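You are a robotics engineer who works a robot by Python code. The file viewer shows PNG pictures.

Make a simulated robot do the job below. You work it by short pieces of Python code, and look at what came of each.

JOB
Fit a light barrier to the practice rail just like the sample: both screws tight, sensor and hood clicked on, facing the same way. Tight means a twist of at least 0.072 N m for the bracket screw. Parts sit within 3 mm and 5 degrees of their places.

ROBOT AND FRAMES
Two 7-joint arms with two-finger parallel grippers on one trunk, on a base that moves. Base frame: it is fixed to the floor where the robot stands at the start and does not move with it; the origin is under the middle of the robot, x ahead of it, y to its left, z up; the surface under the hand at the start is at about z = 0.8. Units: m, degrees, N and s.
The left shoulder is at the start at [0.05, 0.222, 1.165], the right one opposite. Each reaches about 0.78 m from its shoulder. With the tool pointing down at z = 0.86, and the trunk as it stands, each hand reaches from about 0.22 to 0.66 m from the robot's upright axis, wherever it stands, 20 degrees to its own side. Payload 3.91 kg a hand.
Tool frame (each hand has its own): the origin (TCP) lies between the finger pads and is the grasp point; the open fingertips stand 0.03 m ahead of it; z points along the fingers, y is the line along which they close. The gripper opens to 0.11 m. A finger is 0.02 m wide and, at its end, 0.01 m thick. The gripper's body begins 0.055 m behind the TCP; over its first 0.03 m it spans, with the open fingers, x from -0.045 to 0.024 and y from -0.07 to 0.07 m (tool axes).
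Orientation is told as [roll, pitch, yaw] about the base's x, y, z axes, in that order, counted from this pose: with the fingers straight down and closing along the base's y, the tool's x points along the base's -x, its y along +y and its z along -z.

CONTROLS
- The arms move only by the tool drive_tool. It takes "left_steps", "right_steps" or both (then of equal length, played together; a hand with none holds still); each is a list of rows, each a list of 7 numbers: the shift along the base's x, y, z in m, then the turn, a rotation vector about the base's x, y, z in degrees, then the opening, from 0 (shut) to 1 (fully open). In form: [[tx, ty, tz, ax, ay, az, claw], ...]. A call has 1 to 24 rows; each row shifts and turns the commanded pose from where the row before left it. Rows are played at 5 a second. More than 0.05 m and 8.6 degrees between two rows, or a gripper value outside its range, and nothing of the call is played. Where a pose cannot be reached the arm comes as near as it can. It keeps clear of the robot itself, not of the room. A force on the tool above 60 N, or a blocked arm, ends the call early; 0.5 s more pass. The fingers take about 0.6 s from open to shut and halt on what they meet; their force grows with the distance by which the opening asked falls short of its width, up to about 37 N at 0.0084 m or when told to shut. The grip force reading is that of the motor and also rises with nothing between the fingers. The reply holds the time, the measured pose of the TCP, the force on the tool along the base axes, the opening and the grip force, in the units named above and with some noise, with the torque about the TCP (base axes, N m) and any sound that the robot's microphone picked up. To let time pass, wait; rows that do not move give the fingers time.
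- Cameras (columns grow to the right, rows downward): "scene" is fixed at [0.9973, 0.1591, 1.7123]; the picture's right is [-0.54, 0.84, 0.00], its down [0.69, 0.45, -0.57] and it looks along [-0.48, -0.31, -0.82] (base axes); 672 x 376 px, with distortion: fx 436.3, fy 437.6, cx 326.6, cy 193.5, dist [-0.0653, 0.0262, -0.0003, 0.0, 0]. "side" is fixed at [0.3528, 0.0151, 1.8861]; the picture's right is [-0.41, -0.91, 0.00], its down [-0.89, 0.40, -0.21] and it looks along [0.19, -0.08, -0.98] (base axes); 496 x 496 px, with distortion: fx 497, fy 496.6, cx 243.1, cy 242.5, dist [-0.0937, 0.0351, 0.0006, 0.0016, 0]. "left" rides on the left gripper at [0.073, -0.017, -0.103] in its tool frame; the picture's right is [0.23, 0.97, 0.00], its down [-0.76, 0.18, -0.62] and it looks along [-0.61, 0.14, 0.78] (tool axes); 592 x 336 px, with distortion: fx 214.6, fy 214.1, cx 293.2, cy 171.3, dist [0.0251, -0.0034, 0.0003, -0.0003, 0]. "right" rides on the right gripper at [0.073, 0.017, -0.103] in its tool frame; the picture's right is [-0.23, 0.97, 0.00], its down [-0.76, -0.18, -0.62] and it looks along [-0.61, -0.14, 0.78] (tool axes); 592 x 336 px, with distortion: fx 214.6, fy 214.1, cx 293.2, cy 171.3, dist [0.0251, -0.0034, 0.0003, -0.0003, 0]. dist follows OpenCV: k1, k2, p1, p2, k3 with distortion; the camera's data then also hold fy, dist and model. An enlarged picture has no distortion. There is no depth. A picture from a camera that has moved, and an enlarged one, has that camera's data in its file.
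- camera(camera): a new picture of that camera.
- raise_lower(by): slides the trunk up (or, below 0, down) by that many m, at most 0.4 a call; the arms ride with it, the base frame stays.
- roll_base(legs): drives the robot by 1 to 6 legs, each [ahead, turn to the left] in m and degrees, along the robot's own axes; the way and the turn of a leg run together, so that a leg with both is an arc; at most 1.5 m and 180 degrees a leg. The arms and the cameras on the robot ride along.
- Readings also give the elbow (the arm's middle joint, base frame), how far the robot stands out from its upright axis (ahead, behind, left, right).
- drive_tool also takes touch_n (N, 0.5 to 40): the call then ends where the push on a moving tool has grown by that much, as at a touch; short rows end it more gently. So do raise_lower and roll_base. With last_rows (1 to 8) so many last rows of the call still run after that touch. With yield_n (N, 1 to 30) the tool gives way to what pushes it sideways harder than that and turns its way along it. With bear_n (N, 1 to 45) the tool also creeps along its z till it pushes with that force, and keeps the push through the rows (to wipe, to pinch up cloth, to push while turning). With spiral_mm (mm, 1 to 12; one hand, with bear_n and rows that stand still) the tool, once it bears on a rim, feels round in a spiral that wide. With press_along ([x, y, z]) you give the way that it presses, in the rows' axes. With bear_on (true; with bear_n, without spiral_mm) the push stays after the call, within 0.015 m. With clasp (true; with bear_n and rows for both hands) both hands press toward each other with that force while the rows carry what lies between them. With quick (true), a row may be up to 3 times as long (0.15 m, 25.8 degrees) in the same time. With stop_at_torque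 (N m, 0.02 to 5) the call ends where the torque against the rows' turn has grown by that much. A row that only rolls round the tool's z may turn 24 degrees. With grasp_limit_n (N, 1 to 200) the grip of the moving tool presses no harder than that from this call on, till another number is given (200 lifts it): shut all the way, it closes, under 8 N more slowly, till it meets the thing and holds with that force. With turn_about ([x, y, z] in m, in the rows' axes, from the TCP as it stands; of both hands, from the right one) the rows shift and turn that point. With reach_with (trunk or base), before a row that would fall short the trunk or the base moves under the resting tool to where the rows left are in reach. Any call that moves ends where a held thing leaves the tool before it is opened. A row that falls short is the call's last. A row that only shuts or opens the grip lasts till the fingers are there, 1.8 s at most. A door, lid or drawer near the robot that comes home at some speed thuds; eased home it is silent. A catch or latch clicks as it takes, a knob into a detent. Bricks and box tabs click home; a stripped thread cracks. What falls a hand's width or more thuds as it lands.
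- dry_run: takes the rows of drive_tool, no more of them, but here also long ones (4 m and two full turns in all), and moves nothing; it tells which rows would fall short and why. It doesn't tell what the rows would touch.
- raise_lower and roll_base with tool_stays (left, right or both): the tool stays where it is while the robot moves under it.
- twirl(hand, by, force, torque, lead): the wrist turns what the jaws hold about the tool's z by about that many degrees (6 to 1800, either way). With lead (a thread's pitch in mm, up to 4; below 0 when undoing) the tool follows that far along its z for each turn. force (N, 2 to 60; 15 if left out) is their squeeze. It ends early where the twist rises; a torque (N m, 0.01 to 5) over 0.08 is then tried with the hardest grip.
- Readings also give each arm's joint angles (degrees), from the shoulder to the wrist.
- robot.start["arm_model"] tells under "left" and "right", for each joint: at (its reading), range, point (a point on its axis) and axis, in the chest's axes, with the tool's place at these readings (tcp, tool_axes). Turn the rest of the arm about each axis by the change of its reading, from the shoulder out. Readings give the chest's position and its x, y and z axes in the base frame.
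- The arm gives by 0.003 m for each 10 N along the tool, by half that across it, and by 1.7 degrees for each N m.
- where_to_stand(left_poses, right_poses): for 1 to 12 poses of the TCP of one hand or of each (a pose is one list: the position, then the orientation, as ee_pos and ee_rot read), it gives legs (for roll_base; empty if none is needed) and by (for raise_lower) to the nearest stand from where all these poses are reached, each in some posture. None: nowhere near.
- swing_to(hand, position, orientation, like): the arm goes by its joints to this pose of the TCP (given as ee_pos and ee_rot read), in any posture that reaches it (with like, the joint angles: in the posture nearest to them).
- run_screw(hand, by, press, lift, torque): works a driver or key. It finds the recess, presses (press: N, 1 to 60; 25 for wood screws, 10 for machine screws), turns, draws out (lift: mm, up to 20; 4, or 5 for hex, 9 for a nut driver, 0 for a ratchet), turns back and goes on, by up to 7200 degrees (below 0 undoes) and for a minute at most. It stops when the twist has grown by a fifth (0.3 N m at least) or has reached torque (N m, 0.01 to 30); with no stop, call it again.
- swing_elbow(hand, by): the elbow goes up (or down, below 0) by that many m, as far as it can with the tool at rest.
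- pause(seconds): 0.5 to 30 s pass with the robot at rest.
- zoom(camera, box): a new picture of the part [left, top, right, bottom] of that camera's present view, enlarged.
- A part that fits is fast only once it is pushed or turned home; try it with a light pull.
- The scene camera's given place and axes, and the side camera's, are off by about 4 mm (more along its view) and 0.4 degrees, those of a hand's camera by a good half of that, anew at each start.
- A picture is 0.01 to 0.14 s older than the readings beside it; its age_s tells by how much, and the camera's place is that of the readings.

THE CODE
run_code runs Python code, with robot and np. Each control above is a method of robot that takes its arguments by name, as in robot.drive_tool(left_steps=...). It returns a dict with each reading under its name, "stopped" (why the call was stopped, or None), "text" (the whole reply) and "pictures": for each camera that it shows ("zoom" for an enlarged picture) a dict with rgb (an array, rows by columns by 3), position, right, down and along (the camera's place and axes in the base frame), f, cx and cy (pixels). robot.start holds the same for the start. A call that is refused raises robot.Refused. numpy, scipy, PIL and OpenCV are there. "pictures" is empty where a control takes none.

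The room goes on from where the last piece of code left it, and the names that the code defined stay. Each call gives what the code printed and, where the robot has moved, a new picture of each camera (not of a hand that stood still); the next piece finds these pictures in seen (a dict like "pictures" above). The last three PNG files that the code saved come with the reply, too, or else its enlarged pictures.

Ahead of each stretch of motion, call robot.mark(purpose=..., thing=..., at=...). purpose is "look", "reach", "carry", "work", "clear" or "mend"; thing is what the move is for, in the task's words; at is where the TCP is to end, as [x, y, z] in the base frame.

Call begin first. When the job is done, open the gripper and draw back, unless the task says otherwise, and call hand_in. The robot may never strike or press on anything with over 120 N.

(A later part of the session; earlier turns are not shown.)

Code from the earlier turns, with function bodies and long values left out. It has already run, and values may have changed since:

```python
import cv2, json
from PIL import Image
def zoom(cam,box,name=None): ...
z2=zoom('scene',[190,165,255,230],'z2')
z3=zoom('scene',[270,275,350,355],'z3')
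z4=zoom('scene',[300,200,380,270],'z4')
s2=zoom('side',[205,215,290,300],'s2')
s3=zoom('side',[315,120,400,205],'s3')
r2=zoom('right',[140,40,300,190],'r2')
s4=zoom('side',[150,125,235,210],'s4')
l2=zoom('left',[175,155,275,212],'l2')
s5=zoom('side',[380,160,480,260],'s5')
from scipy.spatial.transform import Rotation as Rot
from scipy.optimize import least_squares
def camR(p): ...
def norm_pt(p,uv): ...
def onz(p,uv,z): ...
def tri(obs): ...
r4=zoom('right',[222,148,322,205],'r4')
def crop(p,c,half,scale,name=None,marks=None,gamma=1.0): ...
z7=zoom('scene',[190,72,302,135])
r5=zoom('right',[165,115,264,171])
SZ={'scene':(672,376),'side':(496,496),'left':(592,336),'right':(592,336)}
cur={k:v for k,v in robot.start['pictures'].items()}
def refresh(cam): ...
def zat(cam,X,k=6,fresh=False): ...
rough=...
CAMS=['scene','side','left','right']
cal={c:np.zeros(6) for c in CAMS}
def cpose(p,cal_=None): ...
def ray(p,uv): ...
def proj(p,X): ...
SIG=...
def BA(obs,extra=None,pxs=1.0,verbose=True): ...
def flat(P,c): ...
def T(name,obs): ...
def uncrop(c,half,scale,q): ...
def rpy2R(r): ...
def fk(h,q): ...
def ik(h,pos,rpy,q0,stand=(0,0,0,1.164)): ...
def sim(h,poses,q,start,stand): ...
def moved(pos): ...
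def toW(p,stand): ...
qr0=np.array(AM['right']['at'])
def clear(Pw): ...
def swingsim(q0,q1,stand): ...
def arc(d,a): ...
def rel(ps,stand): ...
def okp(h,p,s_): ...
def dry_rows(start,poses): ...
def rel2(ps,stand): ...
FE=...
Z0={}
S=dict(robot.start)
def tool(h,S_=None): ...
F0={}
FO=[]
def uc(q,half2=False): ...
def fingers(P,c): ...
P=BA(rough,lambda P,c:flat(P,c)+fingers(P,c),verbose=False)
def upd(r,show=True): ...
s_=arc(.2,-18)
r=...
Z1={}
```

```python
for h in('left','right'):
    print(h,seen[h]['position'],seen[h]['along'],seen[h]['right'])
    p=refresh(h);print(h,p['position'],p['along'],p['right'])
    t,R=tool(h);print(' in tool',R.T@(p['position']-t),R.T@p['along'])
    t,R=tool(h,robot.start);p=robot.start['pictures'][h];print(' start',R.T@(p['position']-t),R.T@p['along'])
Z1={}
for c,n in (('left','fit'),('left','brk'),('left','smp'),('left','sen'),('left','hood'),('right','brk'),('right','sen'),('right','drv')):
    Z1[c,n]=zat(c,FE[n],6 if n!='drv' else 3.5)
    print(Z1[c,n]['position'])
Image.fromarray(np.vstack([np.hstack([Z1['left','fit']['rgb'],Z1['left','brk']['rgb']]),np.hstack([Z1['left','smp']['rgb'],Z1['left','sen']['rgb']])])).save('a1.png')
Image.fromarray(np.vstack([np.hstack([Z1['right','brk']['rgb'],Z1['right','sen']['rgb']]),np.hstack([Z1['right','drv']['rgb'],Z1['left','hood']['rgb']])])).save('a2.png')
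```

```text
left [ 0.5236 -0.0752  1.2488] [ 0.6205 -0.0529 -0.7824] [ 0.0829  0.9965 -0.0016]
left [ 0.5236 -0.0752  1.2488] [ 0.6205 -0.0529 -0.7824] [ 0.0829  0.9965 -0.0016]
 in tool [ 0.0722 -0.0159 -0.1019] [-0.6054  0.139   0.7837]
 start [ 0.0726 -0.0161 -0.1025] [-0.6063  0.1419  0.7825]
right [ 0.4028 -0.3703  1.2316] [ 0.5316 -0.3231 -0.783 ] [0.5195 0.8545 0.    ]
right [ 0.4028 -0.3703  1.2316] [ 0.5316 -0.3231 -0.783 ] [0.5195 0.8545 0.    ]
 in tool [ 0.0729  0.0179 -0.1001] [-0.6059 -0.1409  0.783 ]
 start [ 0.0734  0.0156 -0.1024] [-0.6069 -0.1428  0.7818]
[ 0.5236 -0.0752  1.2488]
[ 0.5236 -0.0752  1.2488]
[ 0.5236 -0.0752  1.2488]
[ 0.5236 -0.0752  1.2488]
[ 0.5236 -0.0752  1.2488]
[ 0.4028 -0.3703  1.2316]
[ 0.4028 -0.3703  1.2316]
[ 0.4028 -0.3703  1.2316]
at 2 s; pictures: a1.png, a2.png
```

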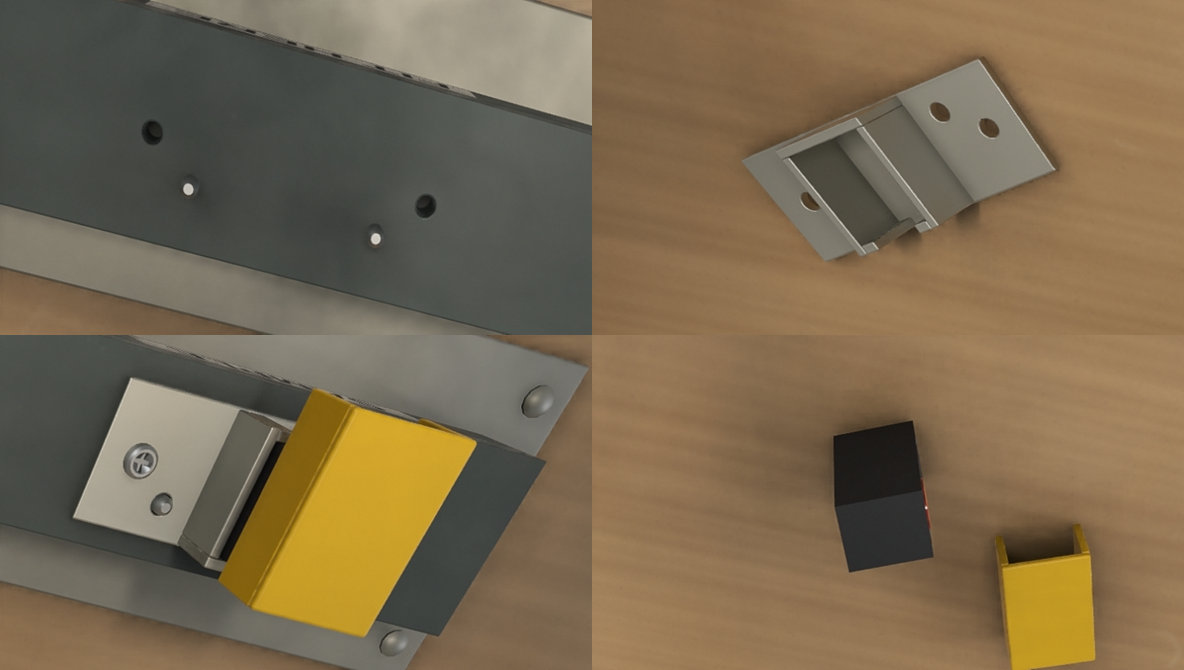

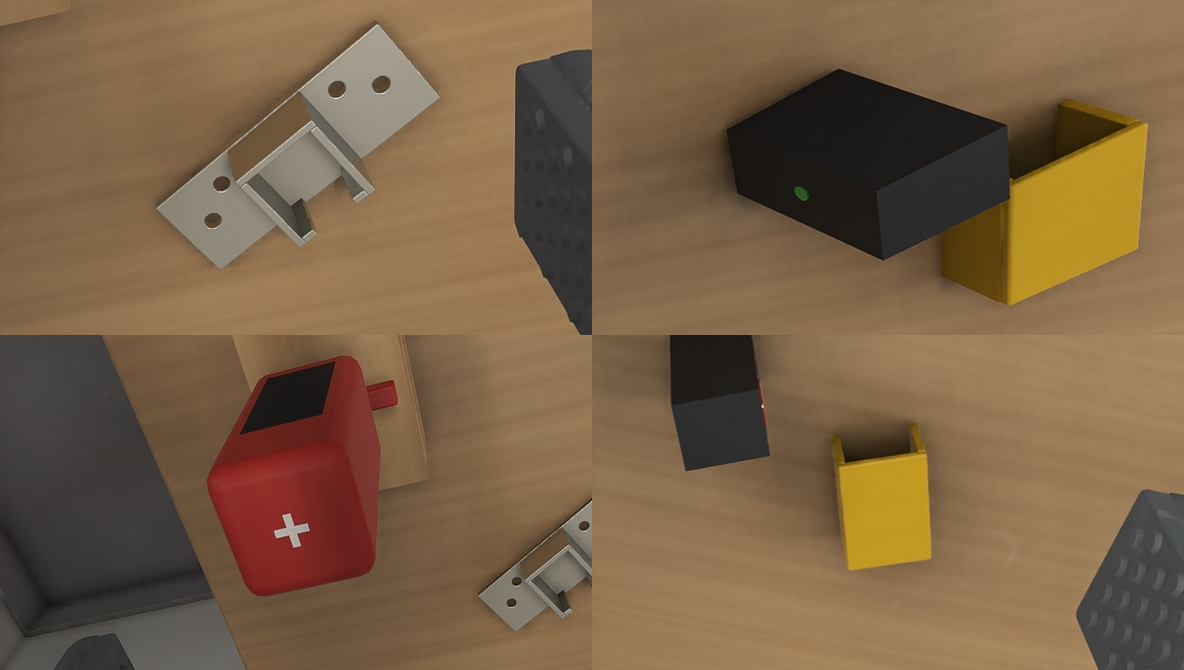

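```python
shot={}
def skey(p): return (p['cam'],)+tuple(np.round(p['position'],4))+tuple(np.round(p['along'],4))
def cpose(p,cal_=None,shot_=None):
    c=(cal_ or cal)[p['cam']]
    if '_R' not in p: p['_R']=camR(p)
    if '_k' not in p: p['_k']=skey(p)
    R=p['_R'];sh=(shot if shot_ is None else shot_).get(p['_k'])
    if sh is not None: c=c+sh
    return np.array(p['position'],float)+R@c[:3], R@cv2.Rodrigues(c[3:])[0]
SS=np.r_[[.0005]*3,[np.radians(.06)]*3]
def BA(obs,extra=None,pxs=1.0,verbose=True):
    names=[n for n in obs if len(obs[n])>1];X0=np.array([tri(obs[n])[0] for n in names])
    reps={}
    for n in names:
        for p,uv in obs[n]: cpose(p);reps.setdefault(p['_k'],p)
    keys=list(reps);hk=[k for k in keys if k[0] in('left','right')];nh=len(hk)*6
    I=[];K=[];M=[];F=[]
    for i,n in enumerate(names):
        for p,uv in obs[n]: I.append(i);K.append(keys.index(p['_k']));M.append(norm_pt(p,uv)[:2]);F.append(p['f']/pxs)
    I,K,M,F=map(np.array,(I,K,M,F))
    def unpack(v):
        return {k:v[6*i:6*i+6]*SIG[k] for i,k in enumerate(CAMS)},{k:v[24+6*i:30+6*i]*SS for i,k in enumerate(hk)},X0+v[24+nh:].reshape(-1,3)*.001
    def res(v):
        c,sh,X=unpack(v);ps=[cpose(reps[k],c,sh) for k in keys]
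        o=np.array([a for a,b in ps])[K];R=np.array([b for a,b in ps])[K]
        q=np.einsum('ni,nij->nj',X[I]-o,R);e=((q[:,:2]/q[:,2:]-M)*F[:,None]).ravel()
        e=np.sign(e)*np.sqrt(8*(np.sqrt(1+e*e/4)-1))
        r=[v[:24+nh],e]
        if extra: r.append(np.array(extra(dict(zip(names,X)),c)))
        return np.concatenate(r)
    v0=np.r_[np.concatenate([cal[k]/SIG[k] for k in CAMS]),np.concatenate([shot.get(k,np.zeros(6))/SS for k in hk]),np.zeros(X0.size)]
    s=least_squares(res,v0,method='trf',diff_step=None,max_nfev=40)
    c,sh,X=unpack(s.x);cal.update(c);shot.update(sh)
    sd=np.sqrt(np.diag(np.linalg.inv(s.jac.T@s.jac)))
    for k in CAMS: print(k,(cal[k][:3]*1000).round(2),np.degrees(cal[k][3:]).round(3))
    if verbose:
        for k in hk: print(' shot',k[0],np.array(k[1:4]),(shot[k][:3]*1000).round(2),np.degrees(shot[k][3:]).round(3))
        for i,n in enumerate(names):
            if verbose is True or n in verbose: print(n,X[i],'sd',sd[24+nh+3*i:27+nh+3*i].round(2),tri(obs[n])[1])
    return dict(zip(names,X))
NOM={}
for h,sg in(('left',-1),('right',1)):
    p=robot.start['pictures'][h];t,R=tool(h,robot.start);NOM[h]=(np.array([.0728,sg*.0167,-.1026]),R.T@camR(p))
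def fingers(P,c):
    r=[]
    for p,t,R,xs,y,m in FO:
        o,Rc=NOM[p['cam']];cc=c[p['cam']];o=o+Rc@cc[:3];d=Rc@cv2.Rodrigues(cc[3:])[0]@m;x=o+d*(.03-o[2])/d[2]
        r+=[(x[1]-y)/.0005,(x[0]-xs*.01)/.0007]
    return r
OB={k:list(v) for k,v in rough.items()}
def add(p,off=(0,0),**kw):
    for n,uv in kw.items(): OB.setdefault(n,[]).append((p,(uv[0]-off[0],uv[1]-off[1])))
add(z4,pinR=(282.5,133),pinL=(362,217));add(s2,pinR=(303.5,90),pinL=(163,103.5))
add(z3,sA=(289,24),sB=(347,51),sC=(321,100),sD=(261,73),hA=(342,209),hB=(408,244),hC=(355,343),hD=(287,307))
add(s4,sA=(407,273),sB=(338,309),sC=(304,254),sD=(373,217),hA=(220,253),hB=(145,291),hC=(90,190),hD=(164,152))
add(l2,sA=(147,176),sB=(218,181),hA=(306,223),hB=(377,230))
add(z7,drvtop=uncrop((336,189),(220,189),2.5,(387,196)),drvhole=uncrop((336,189),(220,189),2.5,(545,874)),ytop=uncrop((336,189),(220,189),2.5,(835,105)))
add(s5,drvtop=(335,147));add(r5,drvhole=uncrop((296,168),(200,167),2.5,(535,297)));add(r2,ytop=(197,190))
add(Z1['left','fit'],holeR=(152,132),holeL=(426,205.5),pinR=(188.5,189),pinL=(375.5,238.5))
add(Z1['left','brk'],(592,0),bS1=(989,128),bP1=(940,112),bC1=(1054,170),bC2=(979,59),bC3=(742,161),bC4=(826,261))
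add(Z1['left','smp'],(0,335),smpNR=(131,377),smpFR=(74,518))
add(Z1['left','sen'],(592,335),sA=(835,506),sB=(922,490),sC=(933,556),sD=(849,572))
add(Z1['left','hood'],(592,335),hA=(837,466),hB=(927,452),hC=(932,559),hD=(848,570))
add(Z1['right','brk'],bS1=(381,84.5),bP1=(336.5,89.5),bS2=(213,220.5),bC1=(439,98),bC2=(377,24),bC3=(156,209),bC4=(221,269))
add(Z1['right','sen'],(592,0),sA=(877,191),sB=(1007,125),sC=(1010,198),sD=(884,260))
add(Z1['right','drv'],(0,335),drvtop=(291.5,530.5))
def flat(P,c):
    r=[]
    for g in (['bS1','bP1','bS2','bC1','bC2','bC3','bC4'],['blkFR','blkFL','blkNR','blkNL'],['smpNR','smpFR','smpNL'],['holeR','holeL'],['sA','sB','sC','sD'],['hA','hB','hC','hD']):
        z=np.array([P[n][2] for n in g]);r+=list((z-z.mean())/.0002)
    return r
ex=lambda P,c:flat(P,c)+fingers(P,c)
P=BA(OB,ex);print(np.round(fingers(P,cal),1))
st=(.196,-.030,-18,1.164)
for tgt in ([.54,-.47,1.16],[.53,-.49,1.16],[.55,-.48,1.18],[.52,-.5,1.14],[.56,-.45,1.19]):
    for seed in ([110,50,-95,90,-75,105,0],[100,52,-78,88,-82,110,0]):
        q1,e=ik('right',tgt,[0,0,-166],np.array(seed,float),st);print(tgt,q1.round(0),round(e,2),np.array(swingsim(qr0,q1,st)))
```

```text
scene [-1.31  1.79  0.36] [-0.126 -0.14   0.136]
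side [-0.17 -3.04  4.17] [ 0.164 -0.138 -0.101]
left [-2.41 -1.27 -1.53] [-0.003 -0.19   0.206]
right [ 0.82 -3.22  4.55] [ 0.029  0.015 -0.212]
 shot left [0.3239 0.0582 1.2494] [-0.04  0.08 -0.19] [-0.038 -0.028  0.058]
 shot left [ 0.5236 -0.0752  1.2488] [ 0.16 -0.32 -0.28] [ 0.042  0.013 -0.01 ]
 shot right [ 0.301  -0.2595  1.2345] [ 0.21 -0.37  0.42] [ 0.037 -0.022  0.022]
 shot right [ 0.4028 -0.3703  1.2316] [-0.13  0.53 -0.09] [-0.053  0.023 -0.059]
holeR [ 0.5587 -0.1201  0.837 ] sd [0.74 0.52 1.18] [0.16, 0.27, 0.25, 0.07]
holeL [ 0.5822 -0.0478  0.837 ] sd [0.78 0.57 1.18] [0.14, 0.19, 0.21, 0.09]
screwR [ 0.4598 -0.0689  0.8269] sd [0.68 0.55 1.19] [0.11, 0.16, 0.2, 0.13]
screwL [ 0.4722 -0.0308  0.8269] sd [0.71 0.58 1.18] [0.08, 0.11, 0.24, 0.13]
blkFR [ 0.4687 -0.0978  0.8155] sd [0.69 0.55 1.14] [0.21, 0.11, 0.29, 0.29]
blkFL [ 0.4968 -0.0127  0.8155] sd [0.74 0.61 1.13] [0.18, 0.37, 0.45, 0.13]
blkNR [ 0.4349 -0.0867  0.8155] sd [0.67 0.55 1.14] [0.19, 0.33, 0.26, 0.31]
blkNL [ 0.463  -0.0015  0.8154] sd [0.72 0.62 1.14] [0.26, 0.38, 0.65, 0.43]
bS1 [ 0.6254 -0.358   0.8006] sd [0.88 0.66 1.23] [0.11, 0.23, 0.15, 0.11, 0.16]
bP1 [ 0.6191 -0.3719  0.8006] sd [0.87 0.67 1.23] [0.05, 0.03, 0.2, 0.14, 0.12]
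bS2 [ 0.6437 -0.4317  0.8006] sd [0.94 0.79 1.24] [0.12, 0.06, 0.31, 0.27]
bC1 [ 0.6405 -0.3421  0.8006] sd [0.9  0.64 1.23] [0.03, 0.38, 0.07, 0.29, 0.17]
bC2 [ 0.6044 -0.3511  0.8006] sd [0.84 0.64 1.23] [0.19, 0.27, 0.19, 0.09, 0.09]
bC3 [ 0.6284 -0.4475  0.8006] sd [0.92 0.8  1.24] [0.17, 0.14, 0.31, 0.09, 0.02]
bC4 [ 0.6646 -0.4381  0.8006] sd [0.97 0.8  1.24] [0.28, 0.27, 0.3, 0.2, 0.18]
smpNR [0.5961 0.0552 0.8409] sd [0.83 0.68 1.1 ] [0.32, 0.21, 0.16, 0.2, 0.04]
smpFR [0.6319 0.0438 0.841 ] sd [0.88 0.68 1.1 ] [0.1, 0.31, 0.05, 0.32, 0.29]
smpNL [0.6269 0.15   0.8409] sd [0.95 0.84 1.11] [0.27, 0.06, 0.41, 0.28]
shFR [0.6413 0.0752 0.9027] sd [0.9  0.7  1.03] [0.4, 0.19, 0.71, 0.58]
shFL [0.6514 0.1064 0.9033] sd [0.93 0.74 1.03] [0.13, 0.39, 0.1, 0.29]
shNL [0.6058 0.1214 0.9027] sd [0.87 0.75 1.02] [0.26, 0.34, 0.23, 0.38]
shNR [0.5957 0.0905 0.902 ] sd [0.84 0.71 1.01] [0.43, 0.52, 0.45, 0.89]
pinR [ 0.5716 -0.1116  0.8449] sd [0.75 0.53 1.32] [0.08, 0.12, 0.07]
pinL [ 0.5877 -0.0622  0.8449] sd [0.78 0.55 1.29] [0.06, 0.06, 0.11]
sA [ 0.7238 -0.0899  0.8547] sd [0.97 0.59 1.06] [0.11, 0.42, 0.31, 0.05, 0.22]
sB [ 0.7204 -0.0604  0.8548] sd [0.97 0.61 1.06] [0.2, 0.26, 0.14, 0.18, 0.08]
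sC [ 0.7459 -0.0573  0.8548] sd [1.02 0.63 1.07] [0.14, 0.29, 0.13, 0.1]
sD [ 0.7496 -0.087   0.8548] sd [1.02 0.61 1.06] [0.11, 0.29, 0.1, 0.13]
hA [ 0.7723 -0.0297  0.8214] sd [1.09 0.7  1.15] [0.19, 0.34, 0.13, 0.48]
hB [0.7694 0.0035 0.8214] sd [1.1  0.73 1.15] [0.11, 0.49, 0.09, 0.42]
hC [0.8175 0.0075 0.8215] sd [1.19 0.77 1.15] [0.11, 0.27, 0.19]
hD [ 0.8205 -0.0256  0.8214] sd [1.19 0.74 1.15] [0.04, 0.22, 0.19]
drvtop [ 0.4648 -0.4433  1.0231] sd [0.63 0.74 1.06] [0.21, 0.05, 0.18]
drvhole [ 0.4637 -0.4449  0.8665] sd [0.74 0.83 1.29] [0.22, 0.22]
ytop [ 0.3843 -0.4219  0.9928] sd [0.69 0.86 1.13] [0.02, 0.02]
[-0.5 -0.3 -0.4  1.4  0.8 -0.4  0.8  0.5 -0.  -0.9  0.   0.4 -0.1 -0.8 -0.1 -0.1]
[0.54, -0.47, 1.16] [116.  52. -93.  84. -75. 109.   2.] 0.0 [0.036 0.052 0.162]
[0.54, -0.47, 1.16] [107.  52. -79.  84. -81. 115.   3.] 0.0 [0.043 0.047 0.166]
[0.53, -0.49, 1.16] [117.  55. -93.  83. -76. 110.  -1.] 0.0 [0.041 0.051 0.158]
[0.53, -0.49, 1.16] [108.  55. -81.  83. -82. 115.  -0.] 0.0 [0.048 0.046 0.161]
[0.55, -0.48, 1.18] [118.  49. -93.  77. -76. 111.  -2.] 0.0 [0.041 0.05  0.169]
[0.55, -0.48, 1.18] [112.  49. -84.  77. -80. 115.  -1.] 0.0 [0.047 0.046 0.172]
[0.52, -0.5, 1.14] [115.  58. -94.  87. -78. 108.  -2.] 0.0 [0.035 0.057 0.148]
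[0.52, -0.5, 1.14] [104.  58. -77.  87. -84. 114.  -1.] 0.0 [0.042 0.05  0.151]
[0.56, -0.45, 1.19] [118.  46. -92.  77. -74. 112.   2.] 0.0 [0.04  0.047 0.164]
[0.56, -0.45, 1.19] [114.  46. -85.  77. -78. 115.   3.] 0.0 [0.045 0.044 0.168]
at 2 s; pictures: none, as the robot has not moved
```

```python
CMD={h:list(tool(h)) for h in('left','right')}   # commanded pose estimate
CMD['left'][1]=rpy2R([0,0,-18]);CMD['right'][1]=rpy2R([0,0,-18.1])
GR={'left':1.,'right':1.}
def virt(h,pos,rpy):
    R=rpy2R(rpy);o,Rc=NOM[h];Rw=R@Rc;p={k:cur[h][k] for k in('f','fy','cx','cy','dist')}
    p.update(cam=h,position=np.array(pos)+R@o,right=Rw[:,0],down=Rw[:,1],along=Rw[:,2]);return p
def plan(h,pts,rpy=None,grip=None,n=None,v=.042,w=8.0,rs=(0,1),gs=(0,1),start=None,rad=.03,ease=.25):
    """smooth path through waypoints; turn and grip change on the way"""
    p0,Ra=start or CMD[h];pts=[np.array(p0,float)]+[np.array(p,float) for p in pts]
    Rb=Ra if rpy is None else (rpy if np.shape(rpy)==(3,3) else rpy2R(rpy));rv=np.degrees(Rot.from_matrix(Rb@Ra.T).as_rotvec())
    path=[pts[0]]
    for i in range(1,len(pts)-1):
        a,b,c=pts[i-1:i+2];la,lc=np.linalg.norm(a-b),np.linalg.norm(c-b)
        A=b+(a-b)*min(rad/la,.5);C=b+(c-b)*min(rad/lc,.5)
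        path+=[(1-t)**2*A+2*t*(1-t)*b+t*t*C for t in np.linspace(0,1,12)]
    path=np.array(path+[pts[-1]]);s=np.r_[0,np.cumsum(np.linalg.norm(np.diff(path,axis=0),axis=1))]+np.arange(len(path))*1e-12
    g0=GR[h];g1=g0 if grip is None else grip
    for N in ([n] if n else range(1,60)):
        tt=(np.arange(N)+.5)/N;wt=np.minimum(1,np.minimum(tt,1-tt)/max(ease,1e-6)+.2);u=np.r_[0,np.cumsum(wt)]/wt.sum()
        X=np.stack([np.interp(u*s[-1],s,path[:,k]) for k in range(3)],1);tl=np.linspace(0,1,N+1)
        ur=np.clip((tl-rs[0])/(rs[1]-rs[0]),0,1);ug=np.clip((tl-gs[0])/(gs[1]-gs[0]),0,1)
        rows=np.c_[np.diff(X,axis=0),np.diff(ur)[:,None]*rv,(g0+(g1-g0)*ug)[1:]]
        if np.linalg.norm(rows[:,:3],axis=1).max()<=v and np.linalg.norm(rows[:,3:6],axis=1).max()<=w: break
    return rows
def brief(r,hs):
    print('t',r.get('time_s'),'stopped:',r['stopped'])
    for h in hs: print(' ',h,r[h+'_ee_pos'],r[h+'_ee_rot'],'F',r[h+'_contact_force'],'T',r[h+'_wrist_torque'],'gap',r[h+'_finger_gap'],r[h+'_finger_force'],'q',r[h+'_joint angles'],'cmd',CMD[h][0])
    skip=('left_','right_','time_s','trunk','robot x','stands','chest')
    for l in r['text'].split('\n'):
        if not l.startswith(skip) or 'mean' in l: print('  >',l)
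def go(left=None,right=None,**kw):
    A={h:np.array(x,float) for h,x in(('left',left),('right',right)) if x is not None};N=len(next(iter(A.values())))
    for i in range(0,N,24):
        r=upd(robot.drive_tool(**{h+'_steps':x[i:i+24].round(6).tolist() for h,x in A.items()},**kw),False)
        for h,x in A.items():
            for row in x[i:i+24]: CMD[h]=[CMD[h][0]+row[:3],Rot.from_rotvec(np.radians(row[3:6])).as_matrix()@CMD[h][1]];GR[h]=row[6]
            if r['stopped']: CMD[h]=list(tool(h))
        brief(r,A)
        if r['stopped']: break
    return r
def dry(left=None,right=None):
    print(robot.dry_run(**{h+'_steps':np.array(x).round(6).tolist() for h,x in(('left',left),('right',right)) if x is not None})['text'])
for pos in ([.55,.2,1.08],[.55,.2,1.14],[.56,.22,1.1],[.58,.2,1.1]):
    p=virt('left',pos,[0,0,-18]);print(pos,[proj(p,P[n]).round() for n in('holeL','holeR','screwL','screwR')],proj(p,P['screwR']+[0,0,.05]).round())
Lr=plan('left',[[.55,.2,1.1]],grip=.5);Rr=plan('right',[[.46,-.45,1.15]],grip=.56,n=len(Lr));dry(Lr,Rr)
```

```text
[0.55, 0.2, 1.08] [array([144., 101.]), array([91., 90.]), array([116.,  16.]), array([82.,  6.])] [47.  7.]
[0.55, 0.2, 1.14] [array([162.,  89.]), array([116.,  79.]), array([141.,  13.]), array([112.,   5.])] [87.  6.]
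[0.56, 0.22, 1.1] [array([136.,  92.]), array([84., 81.]), array([107.,   7.]), array([73., -2.])] [39. -3.]
[0.58, 0.2, 1.1] [array([141.,  78.]), array([87., 66.]), array([112., -14.]), array([ 77., -24.])] [ 41. -28.]
every row is in reach
at 2 s; pictures: scene, side
```

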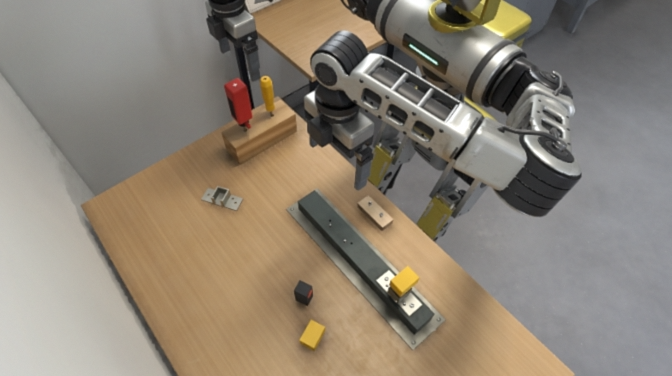

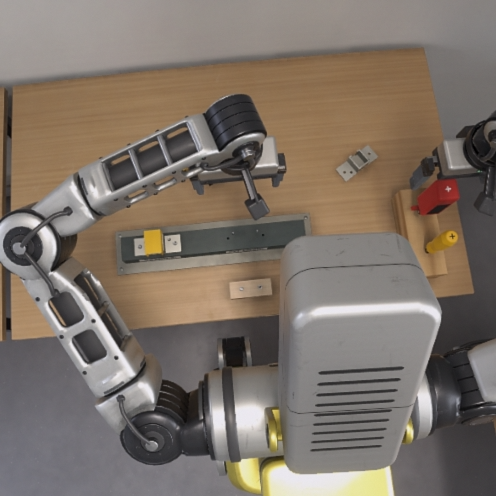

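```python
Lr=plan('left',[[.525,.21,1.06]],grip=.5);Rr=plan('right',[[.46,-.47,1.15]],grip=.56,n=len(Lr));dry(Lr,Rr)
robot.mark(purpose='clear',thing='practice rail',at=[.525,.21,1.06])
r=go(Lr,Rr)
q0=np.array(S['right_joint angles']);print(S['chest position'])
for tgt in ([.54,-.47,1.16],[.55,-.48,1.15],[.55,-.48,1.18],[.52,-.5,1.14],[.57,-.46,1.13],[.57,-.5,1.12],[.56,-.45,1.19]):
    for seed in ([110,50,-95,90,-75,105,0],[100,52,-78,88,-82,110,0]):
        q1,e=ik('right',tgt,[0,0,-166],np.array(seed,float),st);print(tgt,q1.round(0),round(e,2),np.array(swingsim(q0,q1,st)))
```

```text
every row is in reach
t 4.1 stopped: None
  left [0.5245, 0.2107, 1.0604] [0.0, 0.0, -18.1] F [0.2, 0.0, -0.3] T [0.02, 0.0, -0.01] gap 0.0546 0.1 q [108.7, 96.2, -84.4, 141.2, -72.0, 106.4, -132.5] cmd [0.525 0.21  1.06 ]
  right [0.461, -0.4709, 1.1501] [0.1, 0.0, -18.2] F [0.8, 0.3, -0.2] T [-0.04, 0.01, 0.01] gap 0.0612 0.0 q [-20.3, 124.5, 33.2, 102.9, -56.8, 90.6, -150.9] cmd [ 0.46 -0.47  1.15]
  > left joints allow a turn about the tool's z of: [40.0, -300.0]
  > right joints allow a turn about the tool's z of: [340.0, -20.0]
[0.1959, -0.03, 1.1645]
[0.54, -0.47, 1.16] [116.  52. -93.  84. -75. 109.   2.] 0.0 [0.035 0.076 0.136]
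[0.54, -0.47, 1.16] [107.  52. -79.  84. -81. 115.   3.] 0.0 [0.043 0.071 0.139]
[0.55, -0.48, 1.15] [115.  52. -94.  81. -77. 108.  -1.] 0.0 [0.027 0.085 0.141]
[0.55, -0.48, 1.15] [105.  51. -78.  81. -84. 114.   0.] 0.0 [0.035 0.079 0.146]
[0.55, -0.48, 1.18] [118.  49. -93.  77. -76. 111.  -2.] 0.0 [0.041 0.075 0.142]
[0.55, -0.48, 1.18] [112.  49. -84.  77. -80. 115.  -1.] 0.0 [0.046 0.071 0.145]
[0.52, -0.5, 1.14] [115.  58. -94.  87. -78. 108.  -2.] 0.0 [0.034 0.071 0.143]
[0.52, -0.5, 1.14] [104.  58. -77.  87. -84. 114.  -1.] 0.0 [0.041 0.064 0.146]
[0.57, -0.46, 1.13] [112.  48. -94.  81. -77. 105.   2.] 0.0 [0.008 0.08  0.14 ]
[0.57, -0.46, 1.13] [102.  48. -79.  81. -85. 111.   3.] 0.0 [0.014 0.076 0.145]
[0.57, -0.5, 1.12] [111.  50. -95.  76. -79. 104.  -6.] 0.0 [0.006 0.08  0.155]
[0.57, -0.5, 1.12] [102.  50. -80.  76. -87. 110.  -5.] 0.0 [0.014 0.074 0.16 ]
[0.56, -0.45, 1.19] [118.  46. -92.  77. -74. 112.   2.] 0.0 [0.039 0.072 0.135]
[0.56, -0.45, 1.19] [114.  46. -85.  77. -78. 115.   3.] 0.0 [0.043 0.069 0.137]
at 4 s; pictures: scene, right, left, side
```

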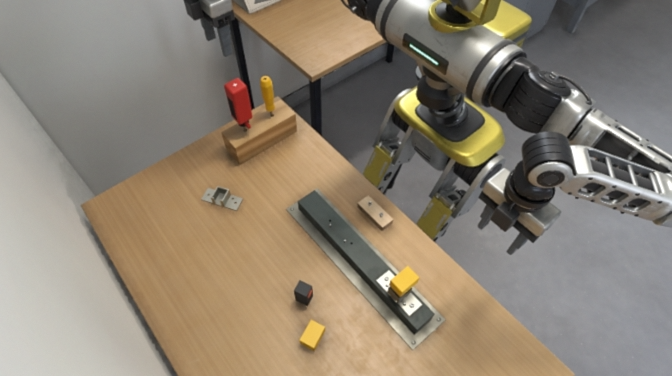

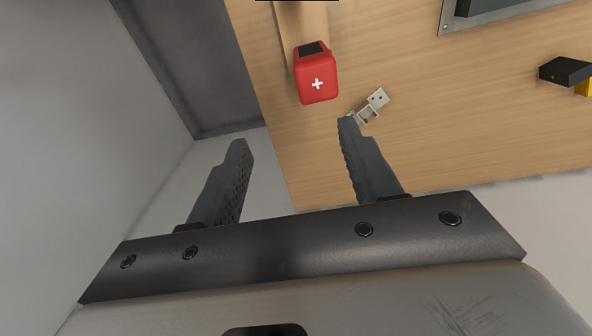

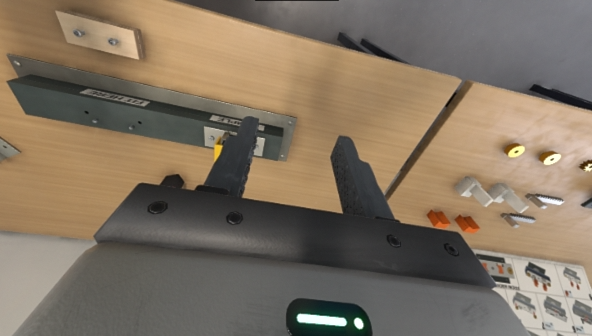

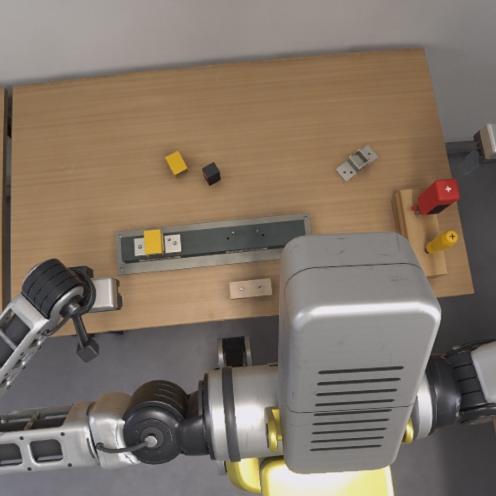

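```python
Z2={('left',n):zat('left',FE[n],5,fresh=True) for n in('fit','scr')}
Z2['right','drv']=zat('right',FE['drv'],4,fresh=True)
for tgt in ([.60,-.42,1.145],[.56,-.45,1.16]):
    q1,e=ik('right',tgt,[0,0,-166],np.array([105,50,-85,90,-78,108,0],float),st)
    try:
        robot.mark(purpose='reach',thing='bracket',at=tgt)
        r=upd(robot.swing_to(hand='right',position=tgt,orientation=[0,0,-166],like=q1.round(1).tolist()))
        CMD['right']=[np.array(tgt),rpy2R([0,0,-166])];break
    except robot.Refused as e_: print(tgt,'refused',e_)
```

```text
time_s: 8.8
left_ee_pos: [0.5246, 0.21, 1.0592]
left_ee_rot: [0.2, 0.1, -18.0]
left_contact_force: [-0.3, 0.5, 0.3]
left_wrist_torque: [-0.02, 0.01, -0.05]
left_finger_gap: 0.0546
left_finger_force: 0.1
left_joint angles: [113.6, 95.9, -89.1, 141.2, -72.0, 107.1, -132.1]
left_elbow: [0.3962, 0.4519, 1.1611]
right_ee_pos: [0.5998, -0.4204, 1.1445]
right_ee_rot: [0.1, 0.2, -166.0]
right_contact_force: [-0.3, -0.1, -0.4]
right_wrist_torque: [-0.01, 0.02, 0.0]
right_finger_gap: 0.0612
right_finger_force: 0.1
right_joint angles: [107.7, 40.1, -85.2, 76.3, -80.2, 108.6, 6.3]
right_elbow: [0.3374, -0.4955, 1.2397]
trunk travel left (down, up): [-0.407, 0.076]
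robot x, y, heading: [0.1988, -0.0325, -17.9]
stands out: [0.6, 0.293, 0.583, 0.463]
chest position: [0.1959, -0.0301, 1.1636]
chest axes: [[0.9508, -0.3098, 0.0001], [0.3098, 0.9508, 0.0001], [-0.0001, -0.0001, 1.0]]
at 9 s; pictures: scene, right, side, 115_zoom.png, 117_zoom.png, 119_zoom.png
```

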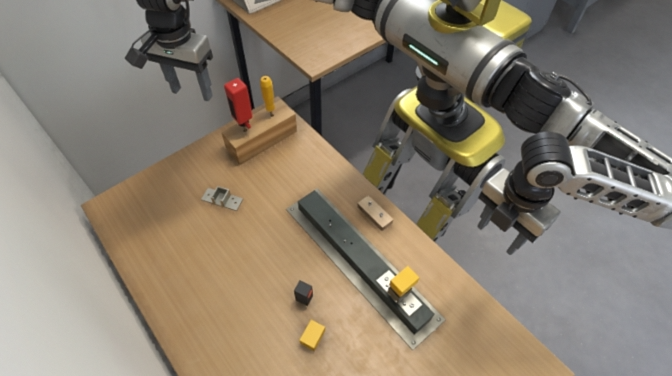

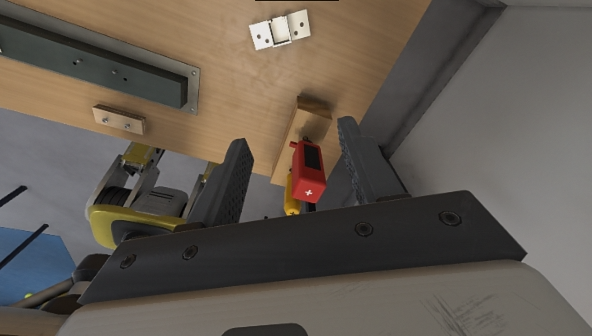

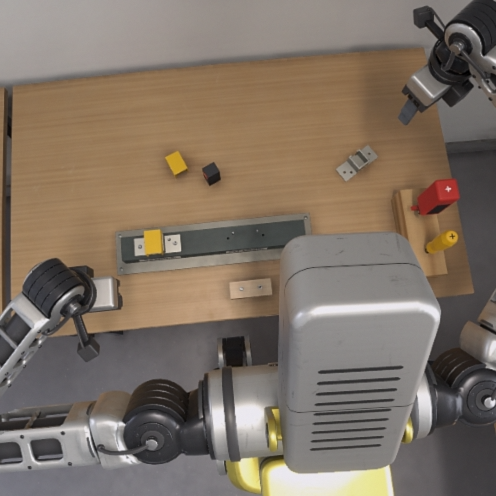

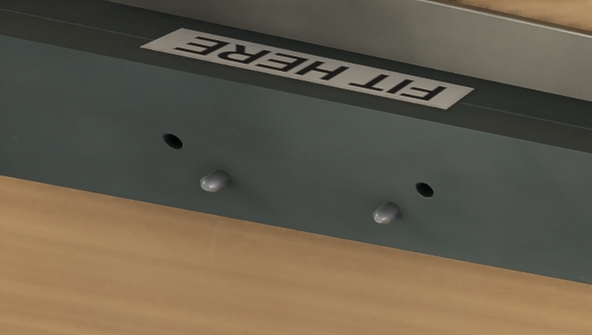

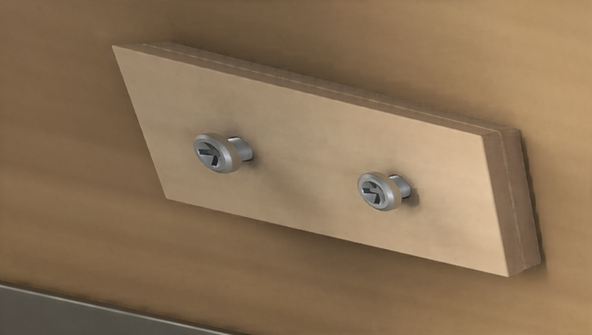

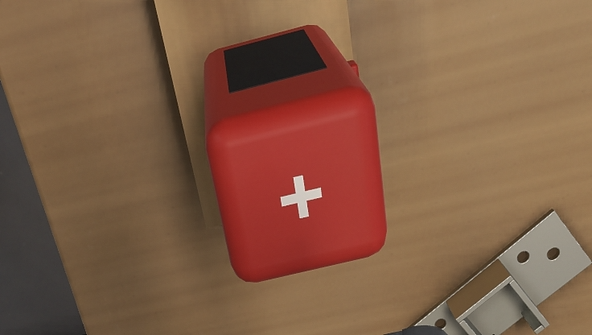

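```python
refresh('right')
Z3={n:zat('right',X,k) for n,X,k in(('brk',FE['brk'],6),('fit',FE['fit'],6),('scr',FE['scr'],6),('drv',[.464,-.444,.95],3.5))}
def mont(ps,name,cols=2):
    ims=[p['rgb'] if isinstance(p,dict) else p for p in ps];H=max(i.shape[0] for i in ims);W=max(i.shape[1] for i in ims)
    out=np.zeros((H*((len(ims)+cols-1)//cols),W*cols,3),np.uint8)
    for k,i in enumerate(ims): out[(k//cols)*H:(k//cols)*H+i.shape[0],(k%cols)*W:(k%cols)*W+i.shape[1]]=i
    Image.fromarray(out).save(name+'.png');print(name,'cell',W,H)
mont(list(Z3.values()),'a1')
```

```text
a1 cell 592 335
at 9 s; pictures: a1.png
```

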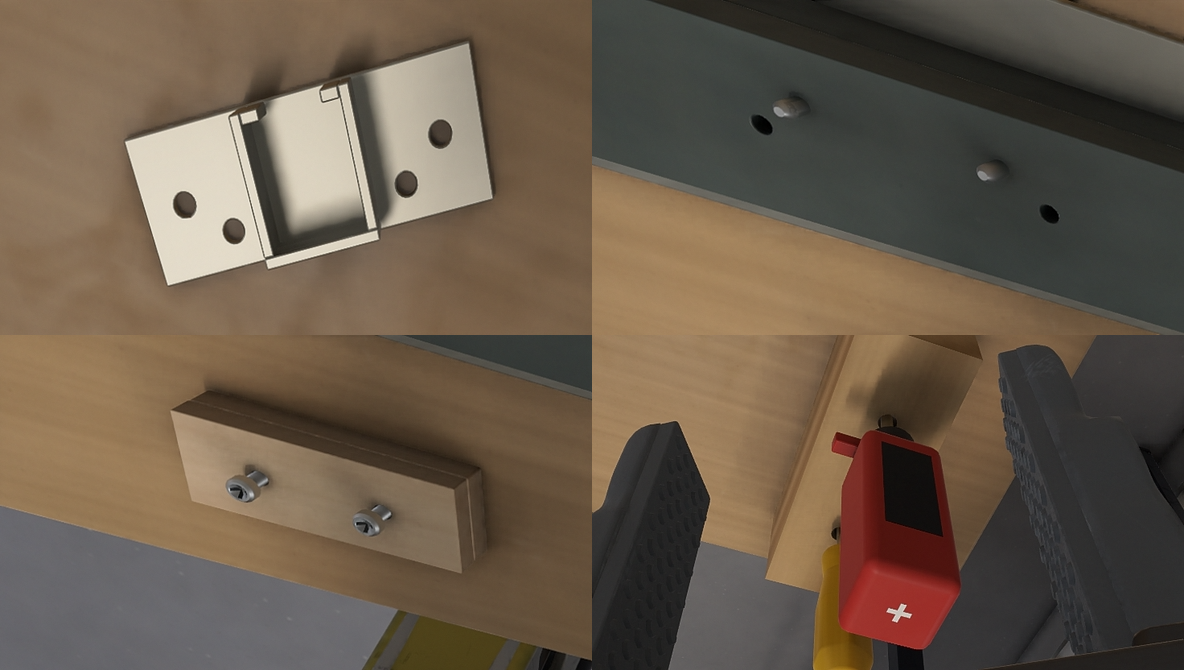

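```python
add(Z2['left','fit'],holeR=(173,141.5),holeL=(425,189.5))
add(Z2['left','scr'],screwR=(208,155),screwL=(372,193),blkNR=(112,45),blkNL=(481,135),blkFL=(509,276),blkFR=(166,198))
add(Z2['right','drv'],drvtop=(301,197))
add(Z3['brk'],bS1=(184.5,204.5),bP1=(233.5,231),bS2=(440.5,134),bP2=(406,184),bC1=(125,141),bC2=(168,286),bC3=(492,198),bC4=(469,42))
add(Z1['right','brk'],bP2=(221.5,184))
add(Z3['fit'],(592,0),holeL=(762,124.5),holeR=(1049,214))
add(Z3['scr'],(0,335),screwL=(238,492),screwR=(364,526),blkFL=(171,411),blkFR=(455,489),blkNR=(461,573),blkNL=(192,500))
add(Z3['drv'],(592,335),drvtop=(899,613))
P=BA(OB,ex,verbose=['holeR','holeL','screwR','screwL','bS1','bS2','bP1','bP2','pinR','pinL','drvtop','drvhole','sA','hA']);print(np.round(fingers(P,cal),1))
add(z2,kA=(307,122),kB=(376,142));add(s3,kA=(317,239),kB=(254,288));add(r4,kA=(232,181),kB=(300,156));add(Z3['brk'],kA=(379,238),kB=(268,269))
for n in('kA','kB'): T(n,OB[n])
def ang(v): return np.degrees(np.arctan2(v[1],v[0]))
print((P['bS1']+P['bS2'])/2,ang(P['bS2']-P['bS1'])-90,ang(P['bC3']+P['bC4']-P['bC1']-P['bC2'])-90,(P['holeL']+P['holeR'])/2,ang(P['holeL']-P['holeR'])-90)
```

```text
scene [-1.61  2.32 -0.22] [-0.066 -0.137  0.204]
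side [-0.8  -3.06  3.31] [ 0.156 -0.067 -0.062]
left [-2.14 -1.29 -1.77] [ 0.007 -0.299  0.219]
right [ 0.98 -3.3   3.86] [ 0.067 -0.108 -0.215]
 shot left [0.3239 0.0582 1.2494] [ 0.04 -0.07 -0.13] [-0.015 -0.008  0.054]
 shot left [ 0.5236 -0.0752  1.2488] [ 0.01 -0.42 -0.24] [ 0.046  0.008 -0.023]
 shot left [0.4503 0.2175 1.1616] [-0.11  0.04 -0.22] [-0.016 -0.046  0.019]
 shot right [ 0.6735 -0.4195  1.2478] [-0.33 -0.54 -0.06] [ 0.042 -0.053  0.001]
 shot right [ 0.301  -0.2595  1.2345] [ 0.1  -0.32  0.33] [ 0.028 -0.016  0.019]
 shot right [ 0.4028 -0.3703  1.2316] [-0.48  0.83 -0.22] [-0.078  0.009 -0.066]
 shot right [ 0.3961 -0.4317  1.2522] [ 0.2  -0.26 -0.13] [0.017 0.012 0.003]
holeR [ 0.5583 -0.1206  0.8366] sd [0.42 0.39 0.71] [0.08, 0.18, 0.43, 0.05, 0.37, 0.1]
holeL [ 0.582  -0.0483  0.8366] sd [0.46 0.42 0.7 ] [0.03, 0.17, 0.35, 0.03, 0.28, 0.05]
screwR [ 0.4594 -0.0695  0.8269] sd [0.44 0.41 0.73] [0.16, 0.17, 0.12, 0.14, 0.13, 0.03]
screwL [ 0.4718 -0.0314  0.8269] sd [0.45 0.43 0.73] [0.14, 0.11, 0.21, 0.17, 0.13, 0.07]
bS1 [ 0.6248 -0.3589  0.8007] sd [0.42 0.39 0.8 ] [0.07, 0.24, 0.14, 0.1, 0.19, 0.09]
bP1 [ 0.6185 -0.3729  0.8007] sd [0.42 0.4  0.8 ] [0.15, 0.06, 0.2, 0.14, 0.13, 0.15]
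bS2 [ 0.643  -0.4328  0.8007] sd [0.45 0.45 0.81] [0.09, 0.06, 0.31, 0.31, 0.08]
pinR [ 0.5712 -0.1122  0.8447] sd [0.45 0.41 1.04] [0.1, 0.11, 0.08]
pinL [ 0.5874 -0.0628  0.8446] sd [0.48 0.43 1.  ] [0.05, 0.03, 0.08]
sA [ 0.7237 -0.0907  0.8544] sd [0.55 0.45 0.74] [0.1, 0.42, 0.31, 0.06, 0.24]
hA [ 0.7722 -0.0305  0.8209] sd [0.64 0.54 0.82] [0.18, 0.34, 0.11, 0.48]
drvtop [ 0.4641 -0.4439  1.0238] sd [0.38 0.37 0.65] [0.29, 0.11, 0.22, 0.08, 0.15]
drvhole [ 0.4629 -0.4457  0.8668] sd [0.48 0.56 0.95] [0.21, 0.21]
bP2 [ 0.6309 -0.4233  0.8007] sd [0.46 0.46 1.12] [0.05, 0.05]
[-0.7 -0.1 -0.7  1.5  0.8 -0.3  0.8  0.6 -0.7 -0.4 -0.6  0.9  0.1 -0.4 -0.   0.3]
kA [ 0.6202 -0.4161  0.8243] [0.35, 0.53, 0.56, 0.26]
kB [ 0.6123 -0.3842  0.8248] [0.13, 0.08, 0.36, 0.36]
[ 0.6339 -0.3959  0.8007] -166.13082725796295 -166.00562081953598 [ 0.5702 -0.0845  0.8366] -18.072069127330877
at 9 s; pictures: none, as the robot has not moved
```

```python
B=np.r_[((P['bS1']+P['bS2'])/2)[:2],.838]
Rr=plan('right',[B+[0,0,.09],B],[0,0,-166.07],grip=.5);dry(right=Rr)
robot.mark(purpose='reach',thing='bracket',at=B.tolist())
r=go(right=Rr)
refresh('right');Z4=zat('right',B-[0,0,.03],3)
names=['bS1','bS2','bP1','bP2','bC1','bC2','bC3','bC4']
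crop(Z4,(296,168),(296,168),2,'a1',marks=[proj(Z4,P[n]) for n in names]);
```

```text
every row is in reach
t 11.2 stopped: None
  right [0.6338, -0.3952, 0.837] [-0.2, -0.1, -166.1] F [-1.0, -1.0, -0.2] T [0.0, 0.01, 0.02] gap 0.0552 0.1 q [80.5, 33.5, -101.1, 71.6, -92.4, 72.1, 7.2] cmd [ 0.6339 -0.3959  0.838 ]
  > right joints allow a turn about the tool's z of: [160.0, -180.0]
at 11 s; pictures: scene, right, side, a1.png
```

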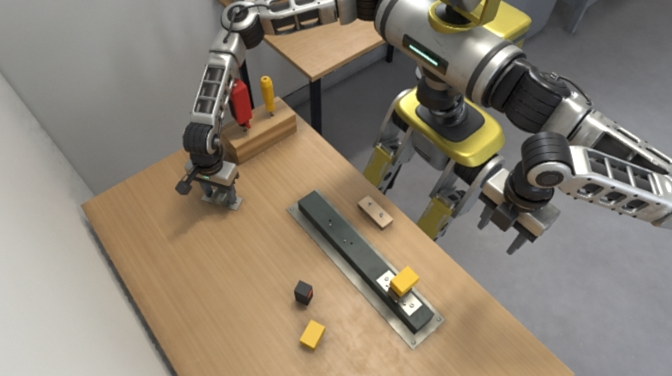

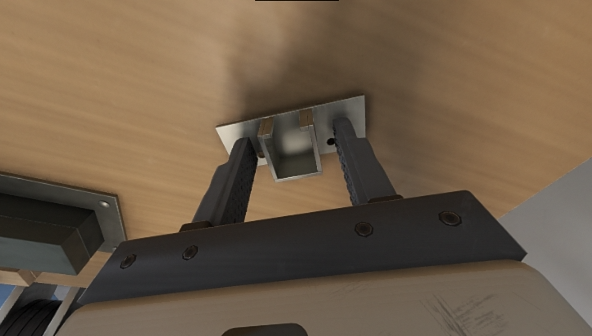

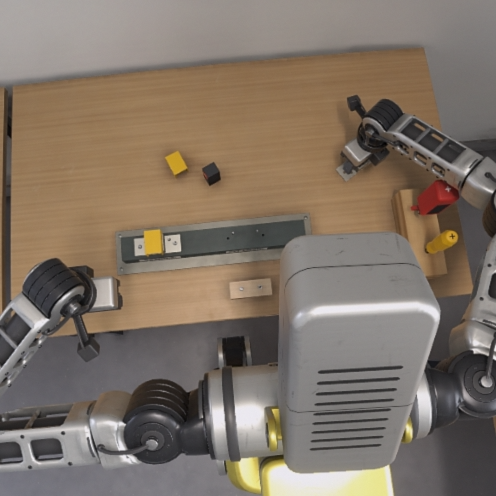

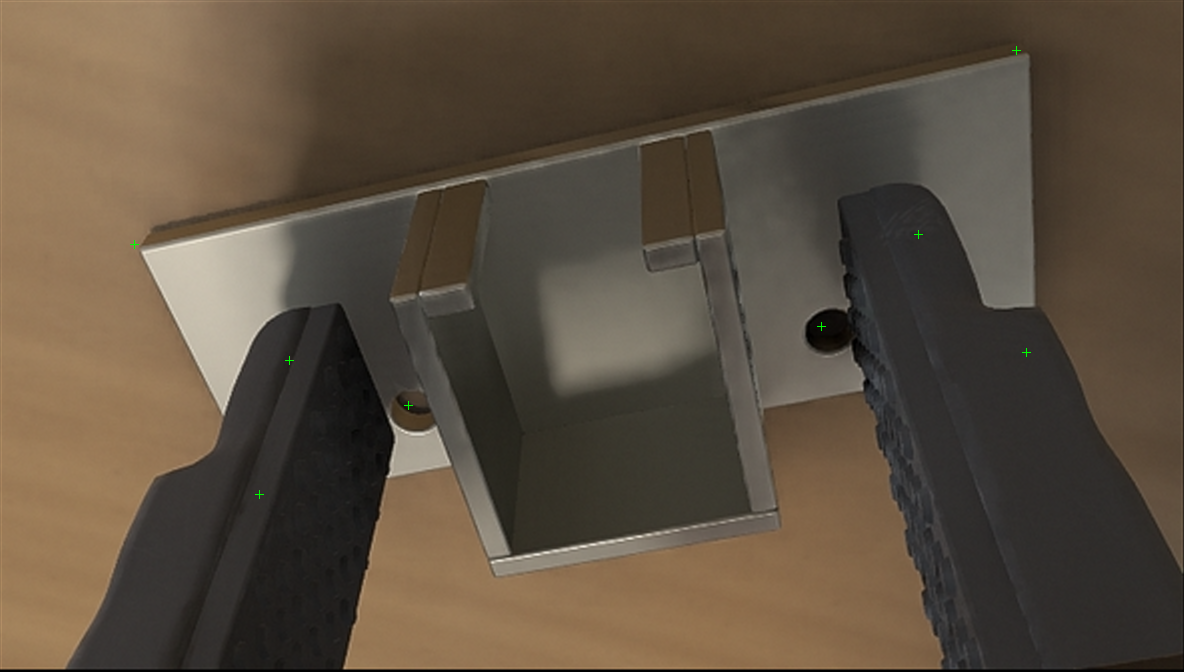

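```python
print(S['right_elbow'],S['chest position'])
def foreclear(q):
    t,R,pts=fk('right',np.array(q));a,b=toW(pts[3],st),toW(pts[5],st);X=a+np.linspace(0,1,50)[:,None]*(b-a);d=X-P['drvtop'];i=np.argmin(np.linalg.norm(d,axis=1));return d[i]
print(foreclear(S['right_joint angles']))
add(Z4,bC1=(141/2,250/2),bC4=(1029/2,55/2),bP2=(829/2,331/2),bP1=(415/2,411/2))
robot.mark(purpose='reach',thing='bracket',at=B.tolist())
r=go(right=[[0,0,0,0,0,0,0]],grasp_limit_n=30)
refresh('right');Z5=zat('right',B-[0,0,.03],3)
crop(Z5,(296,168),(296,168),2,'a1')
d1=zat('scene',P['drvtop'],4);d2=zat('side',P['drvtop'],4)
mont([crop(d1,(336,189),(336,189),1,marks=[proj(d1,P['drvtop'])]),crop(d2,(248,248),248,1,marks=[proj(d2,P['drvtop'])])],'a2')
```

```text
[0.3709, -0.4777, 1.1174] [0.1966, -0.03, 1.1638]
[0.0199 0.0023 0.0551]
t 12.1 stopped: None
  right [0.6346, -0.3971, 0.8374] [-0.2, -0.1, -166.1] F [0.3, -0.4, 0.3] T [0.07, 0.0, 0.0] gap 0.0327 23.9 q [80.5, 33.5, -101.1, 71.5, -92.4, 72.2, 7.0] cmd [ 0.6339 -0.3959  0.838 ]
  > left_mean force: [-0.21, 0.2, -0.04]
  > right_mean force: [-0.07, -0.21, 0.22]
  > right joints allow a turn about the tool's z of: [160.0, -180.0]
a2 cell 672 496
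at 12 s; pictures: scene, right, side, a1.png, a2.png
```

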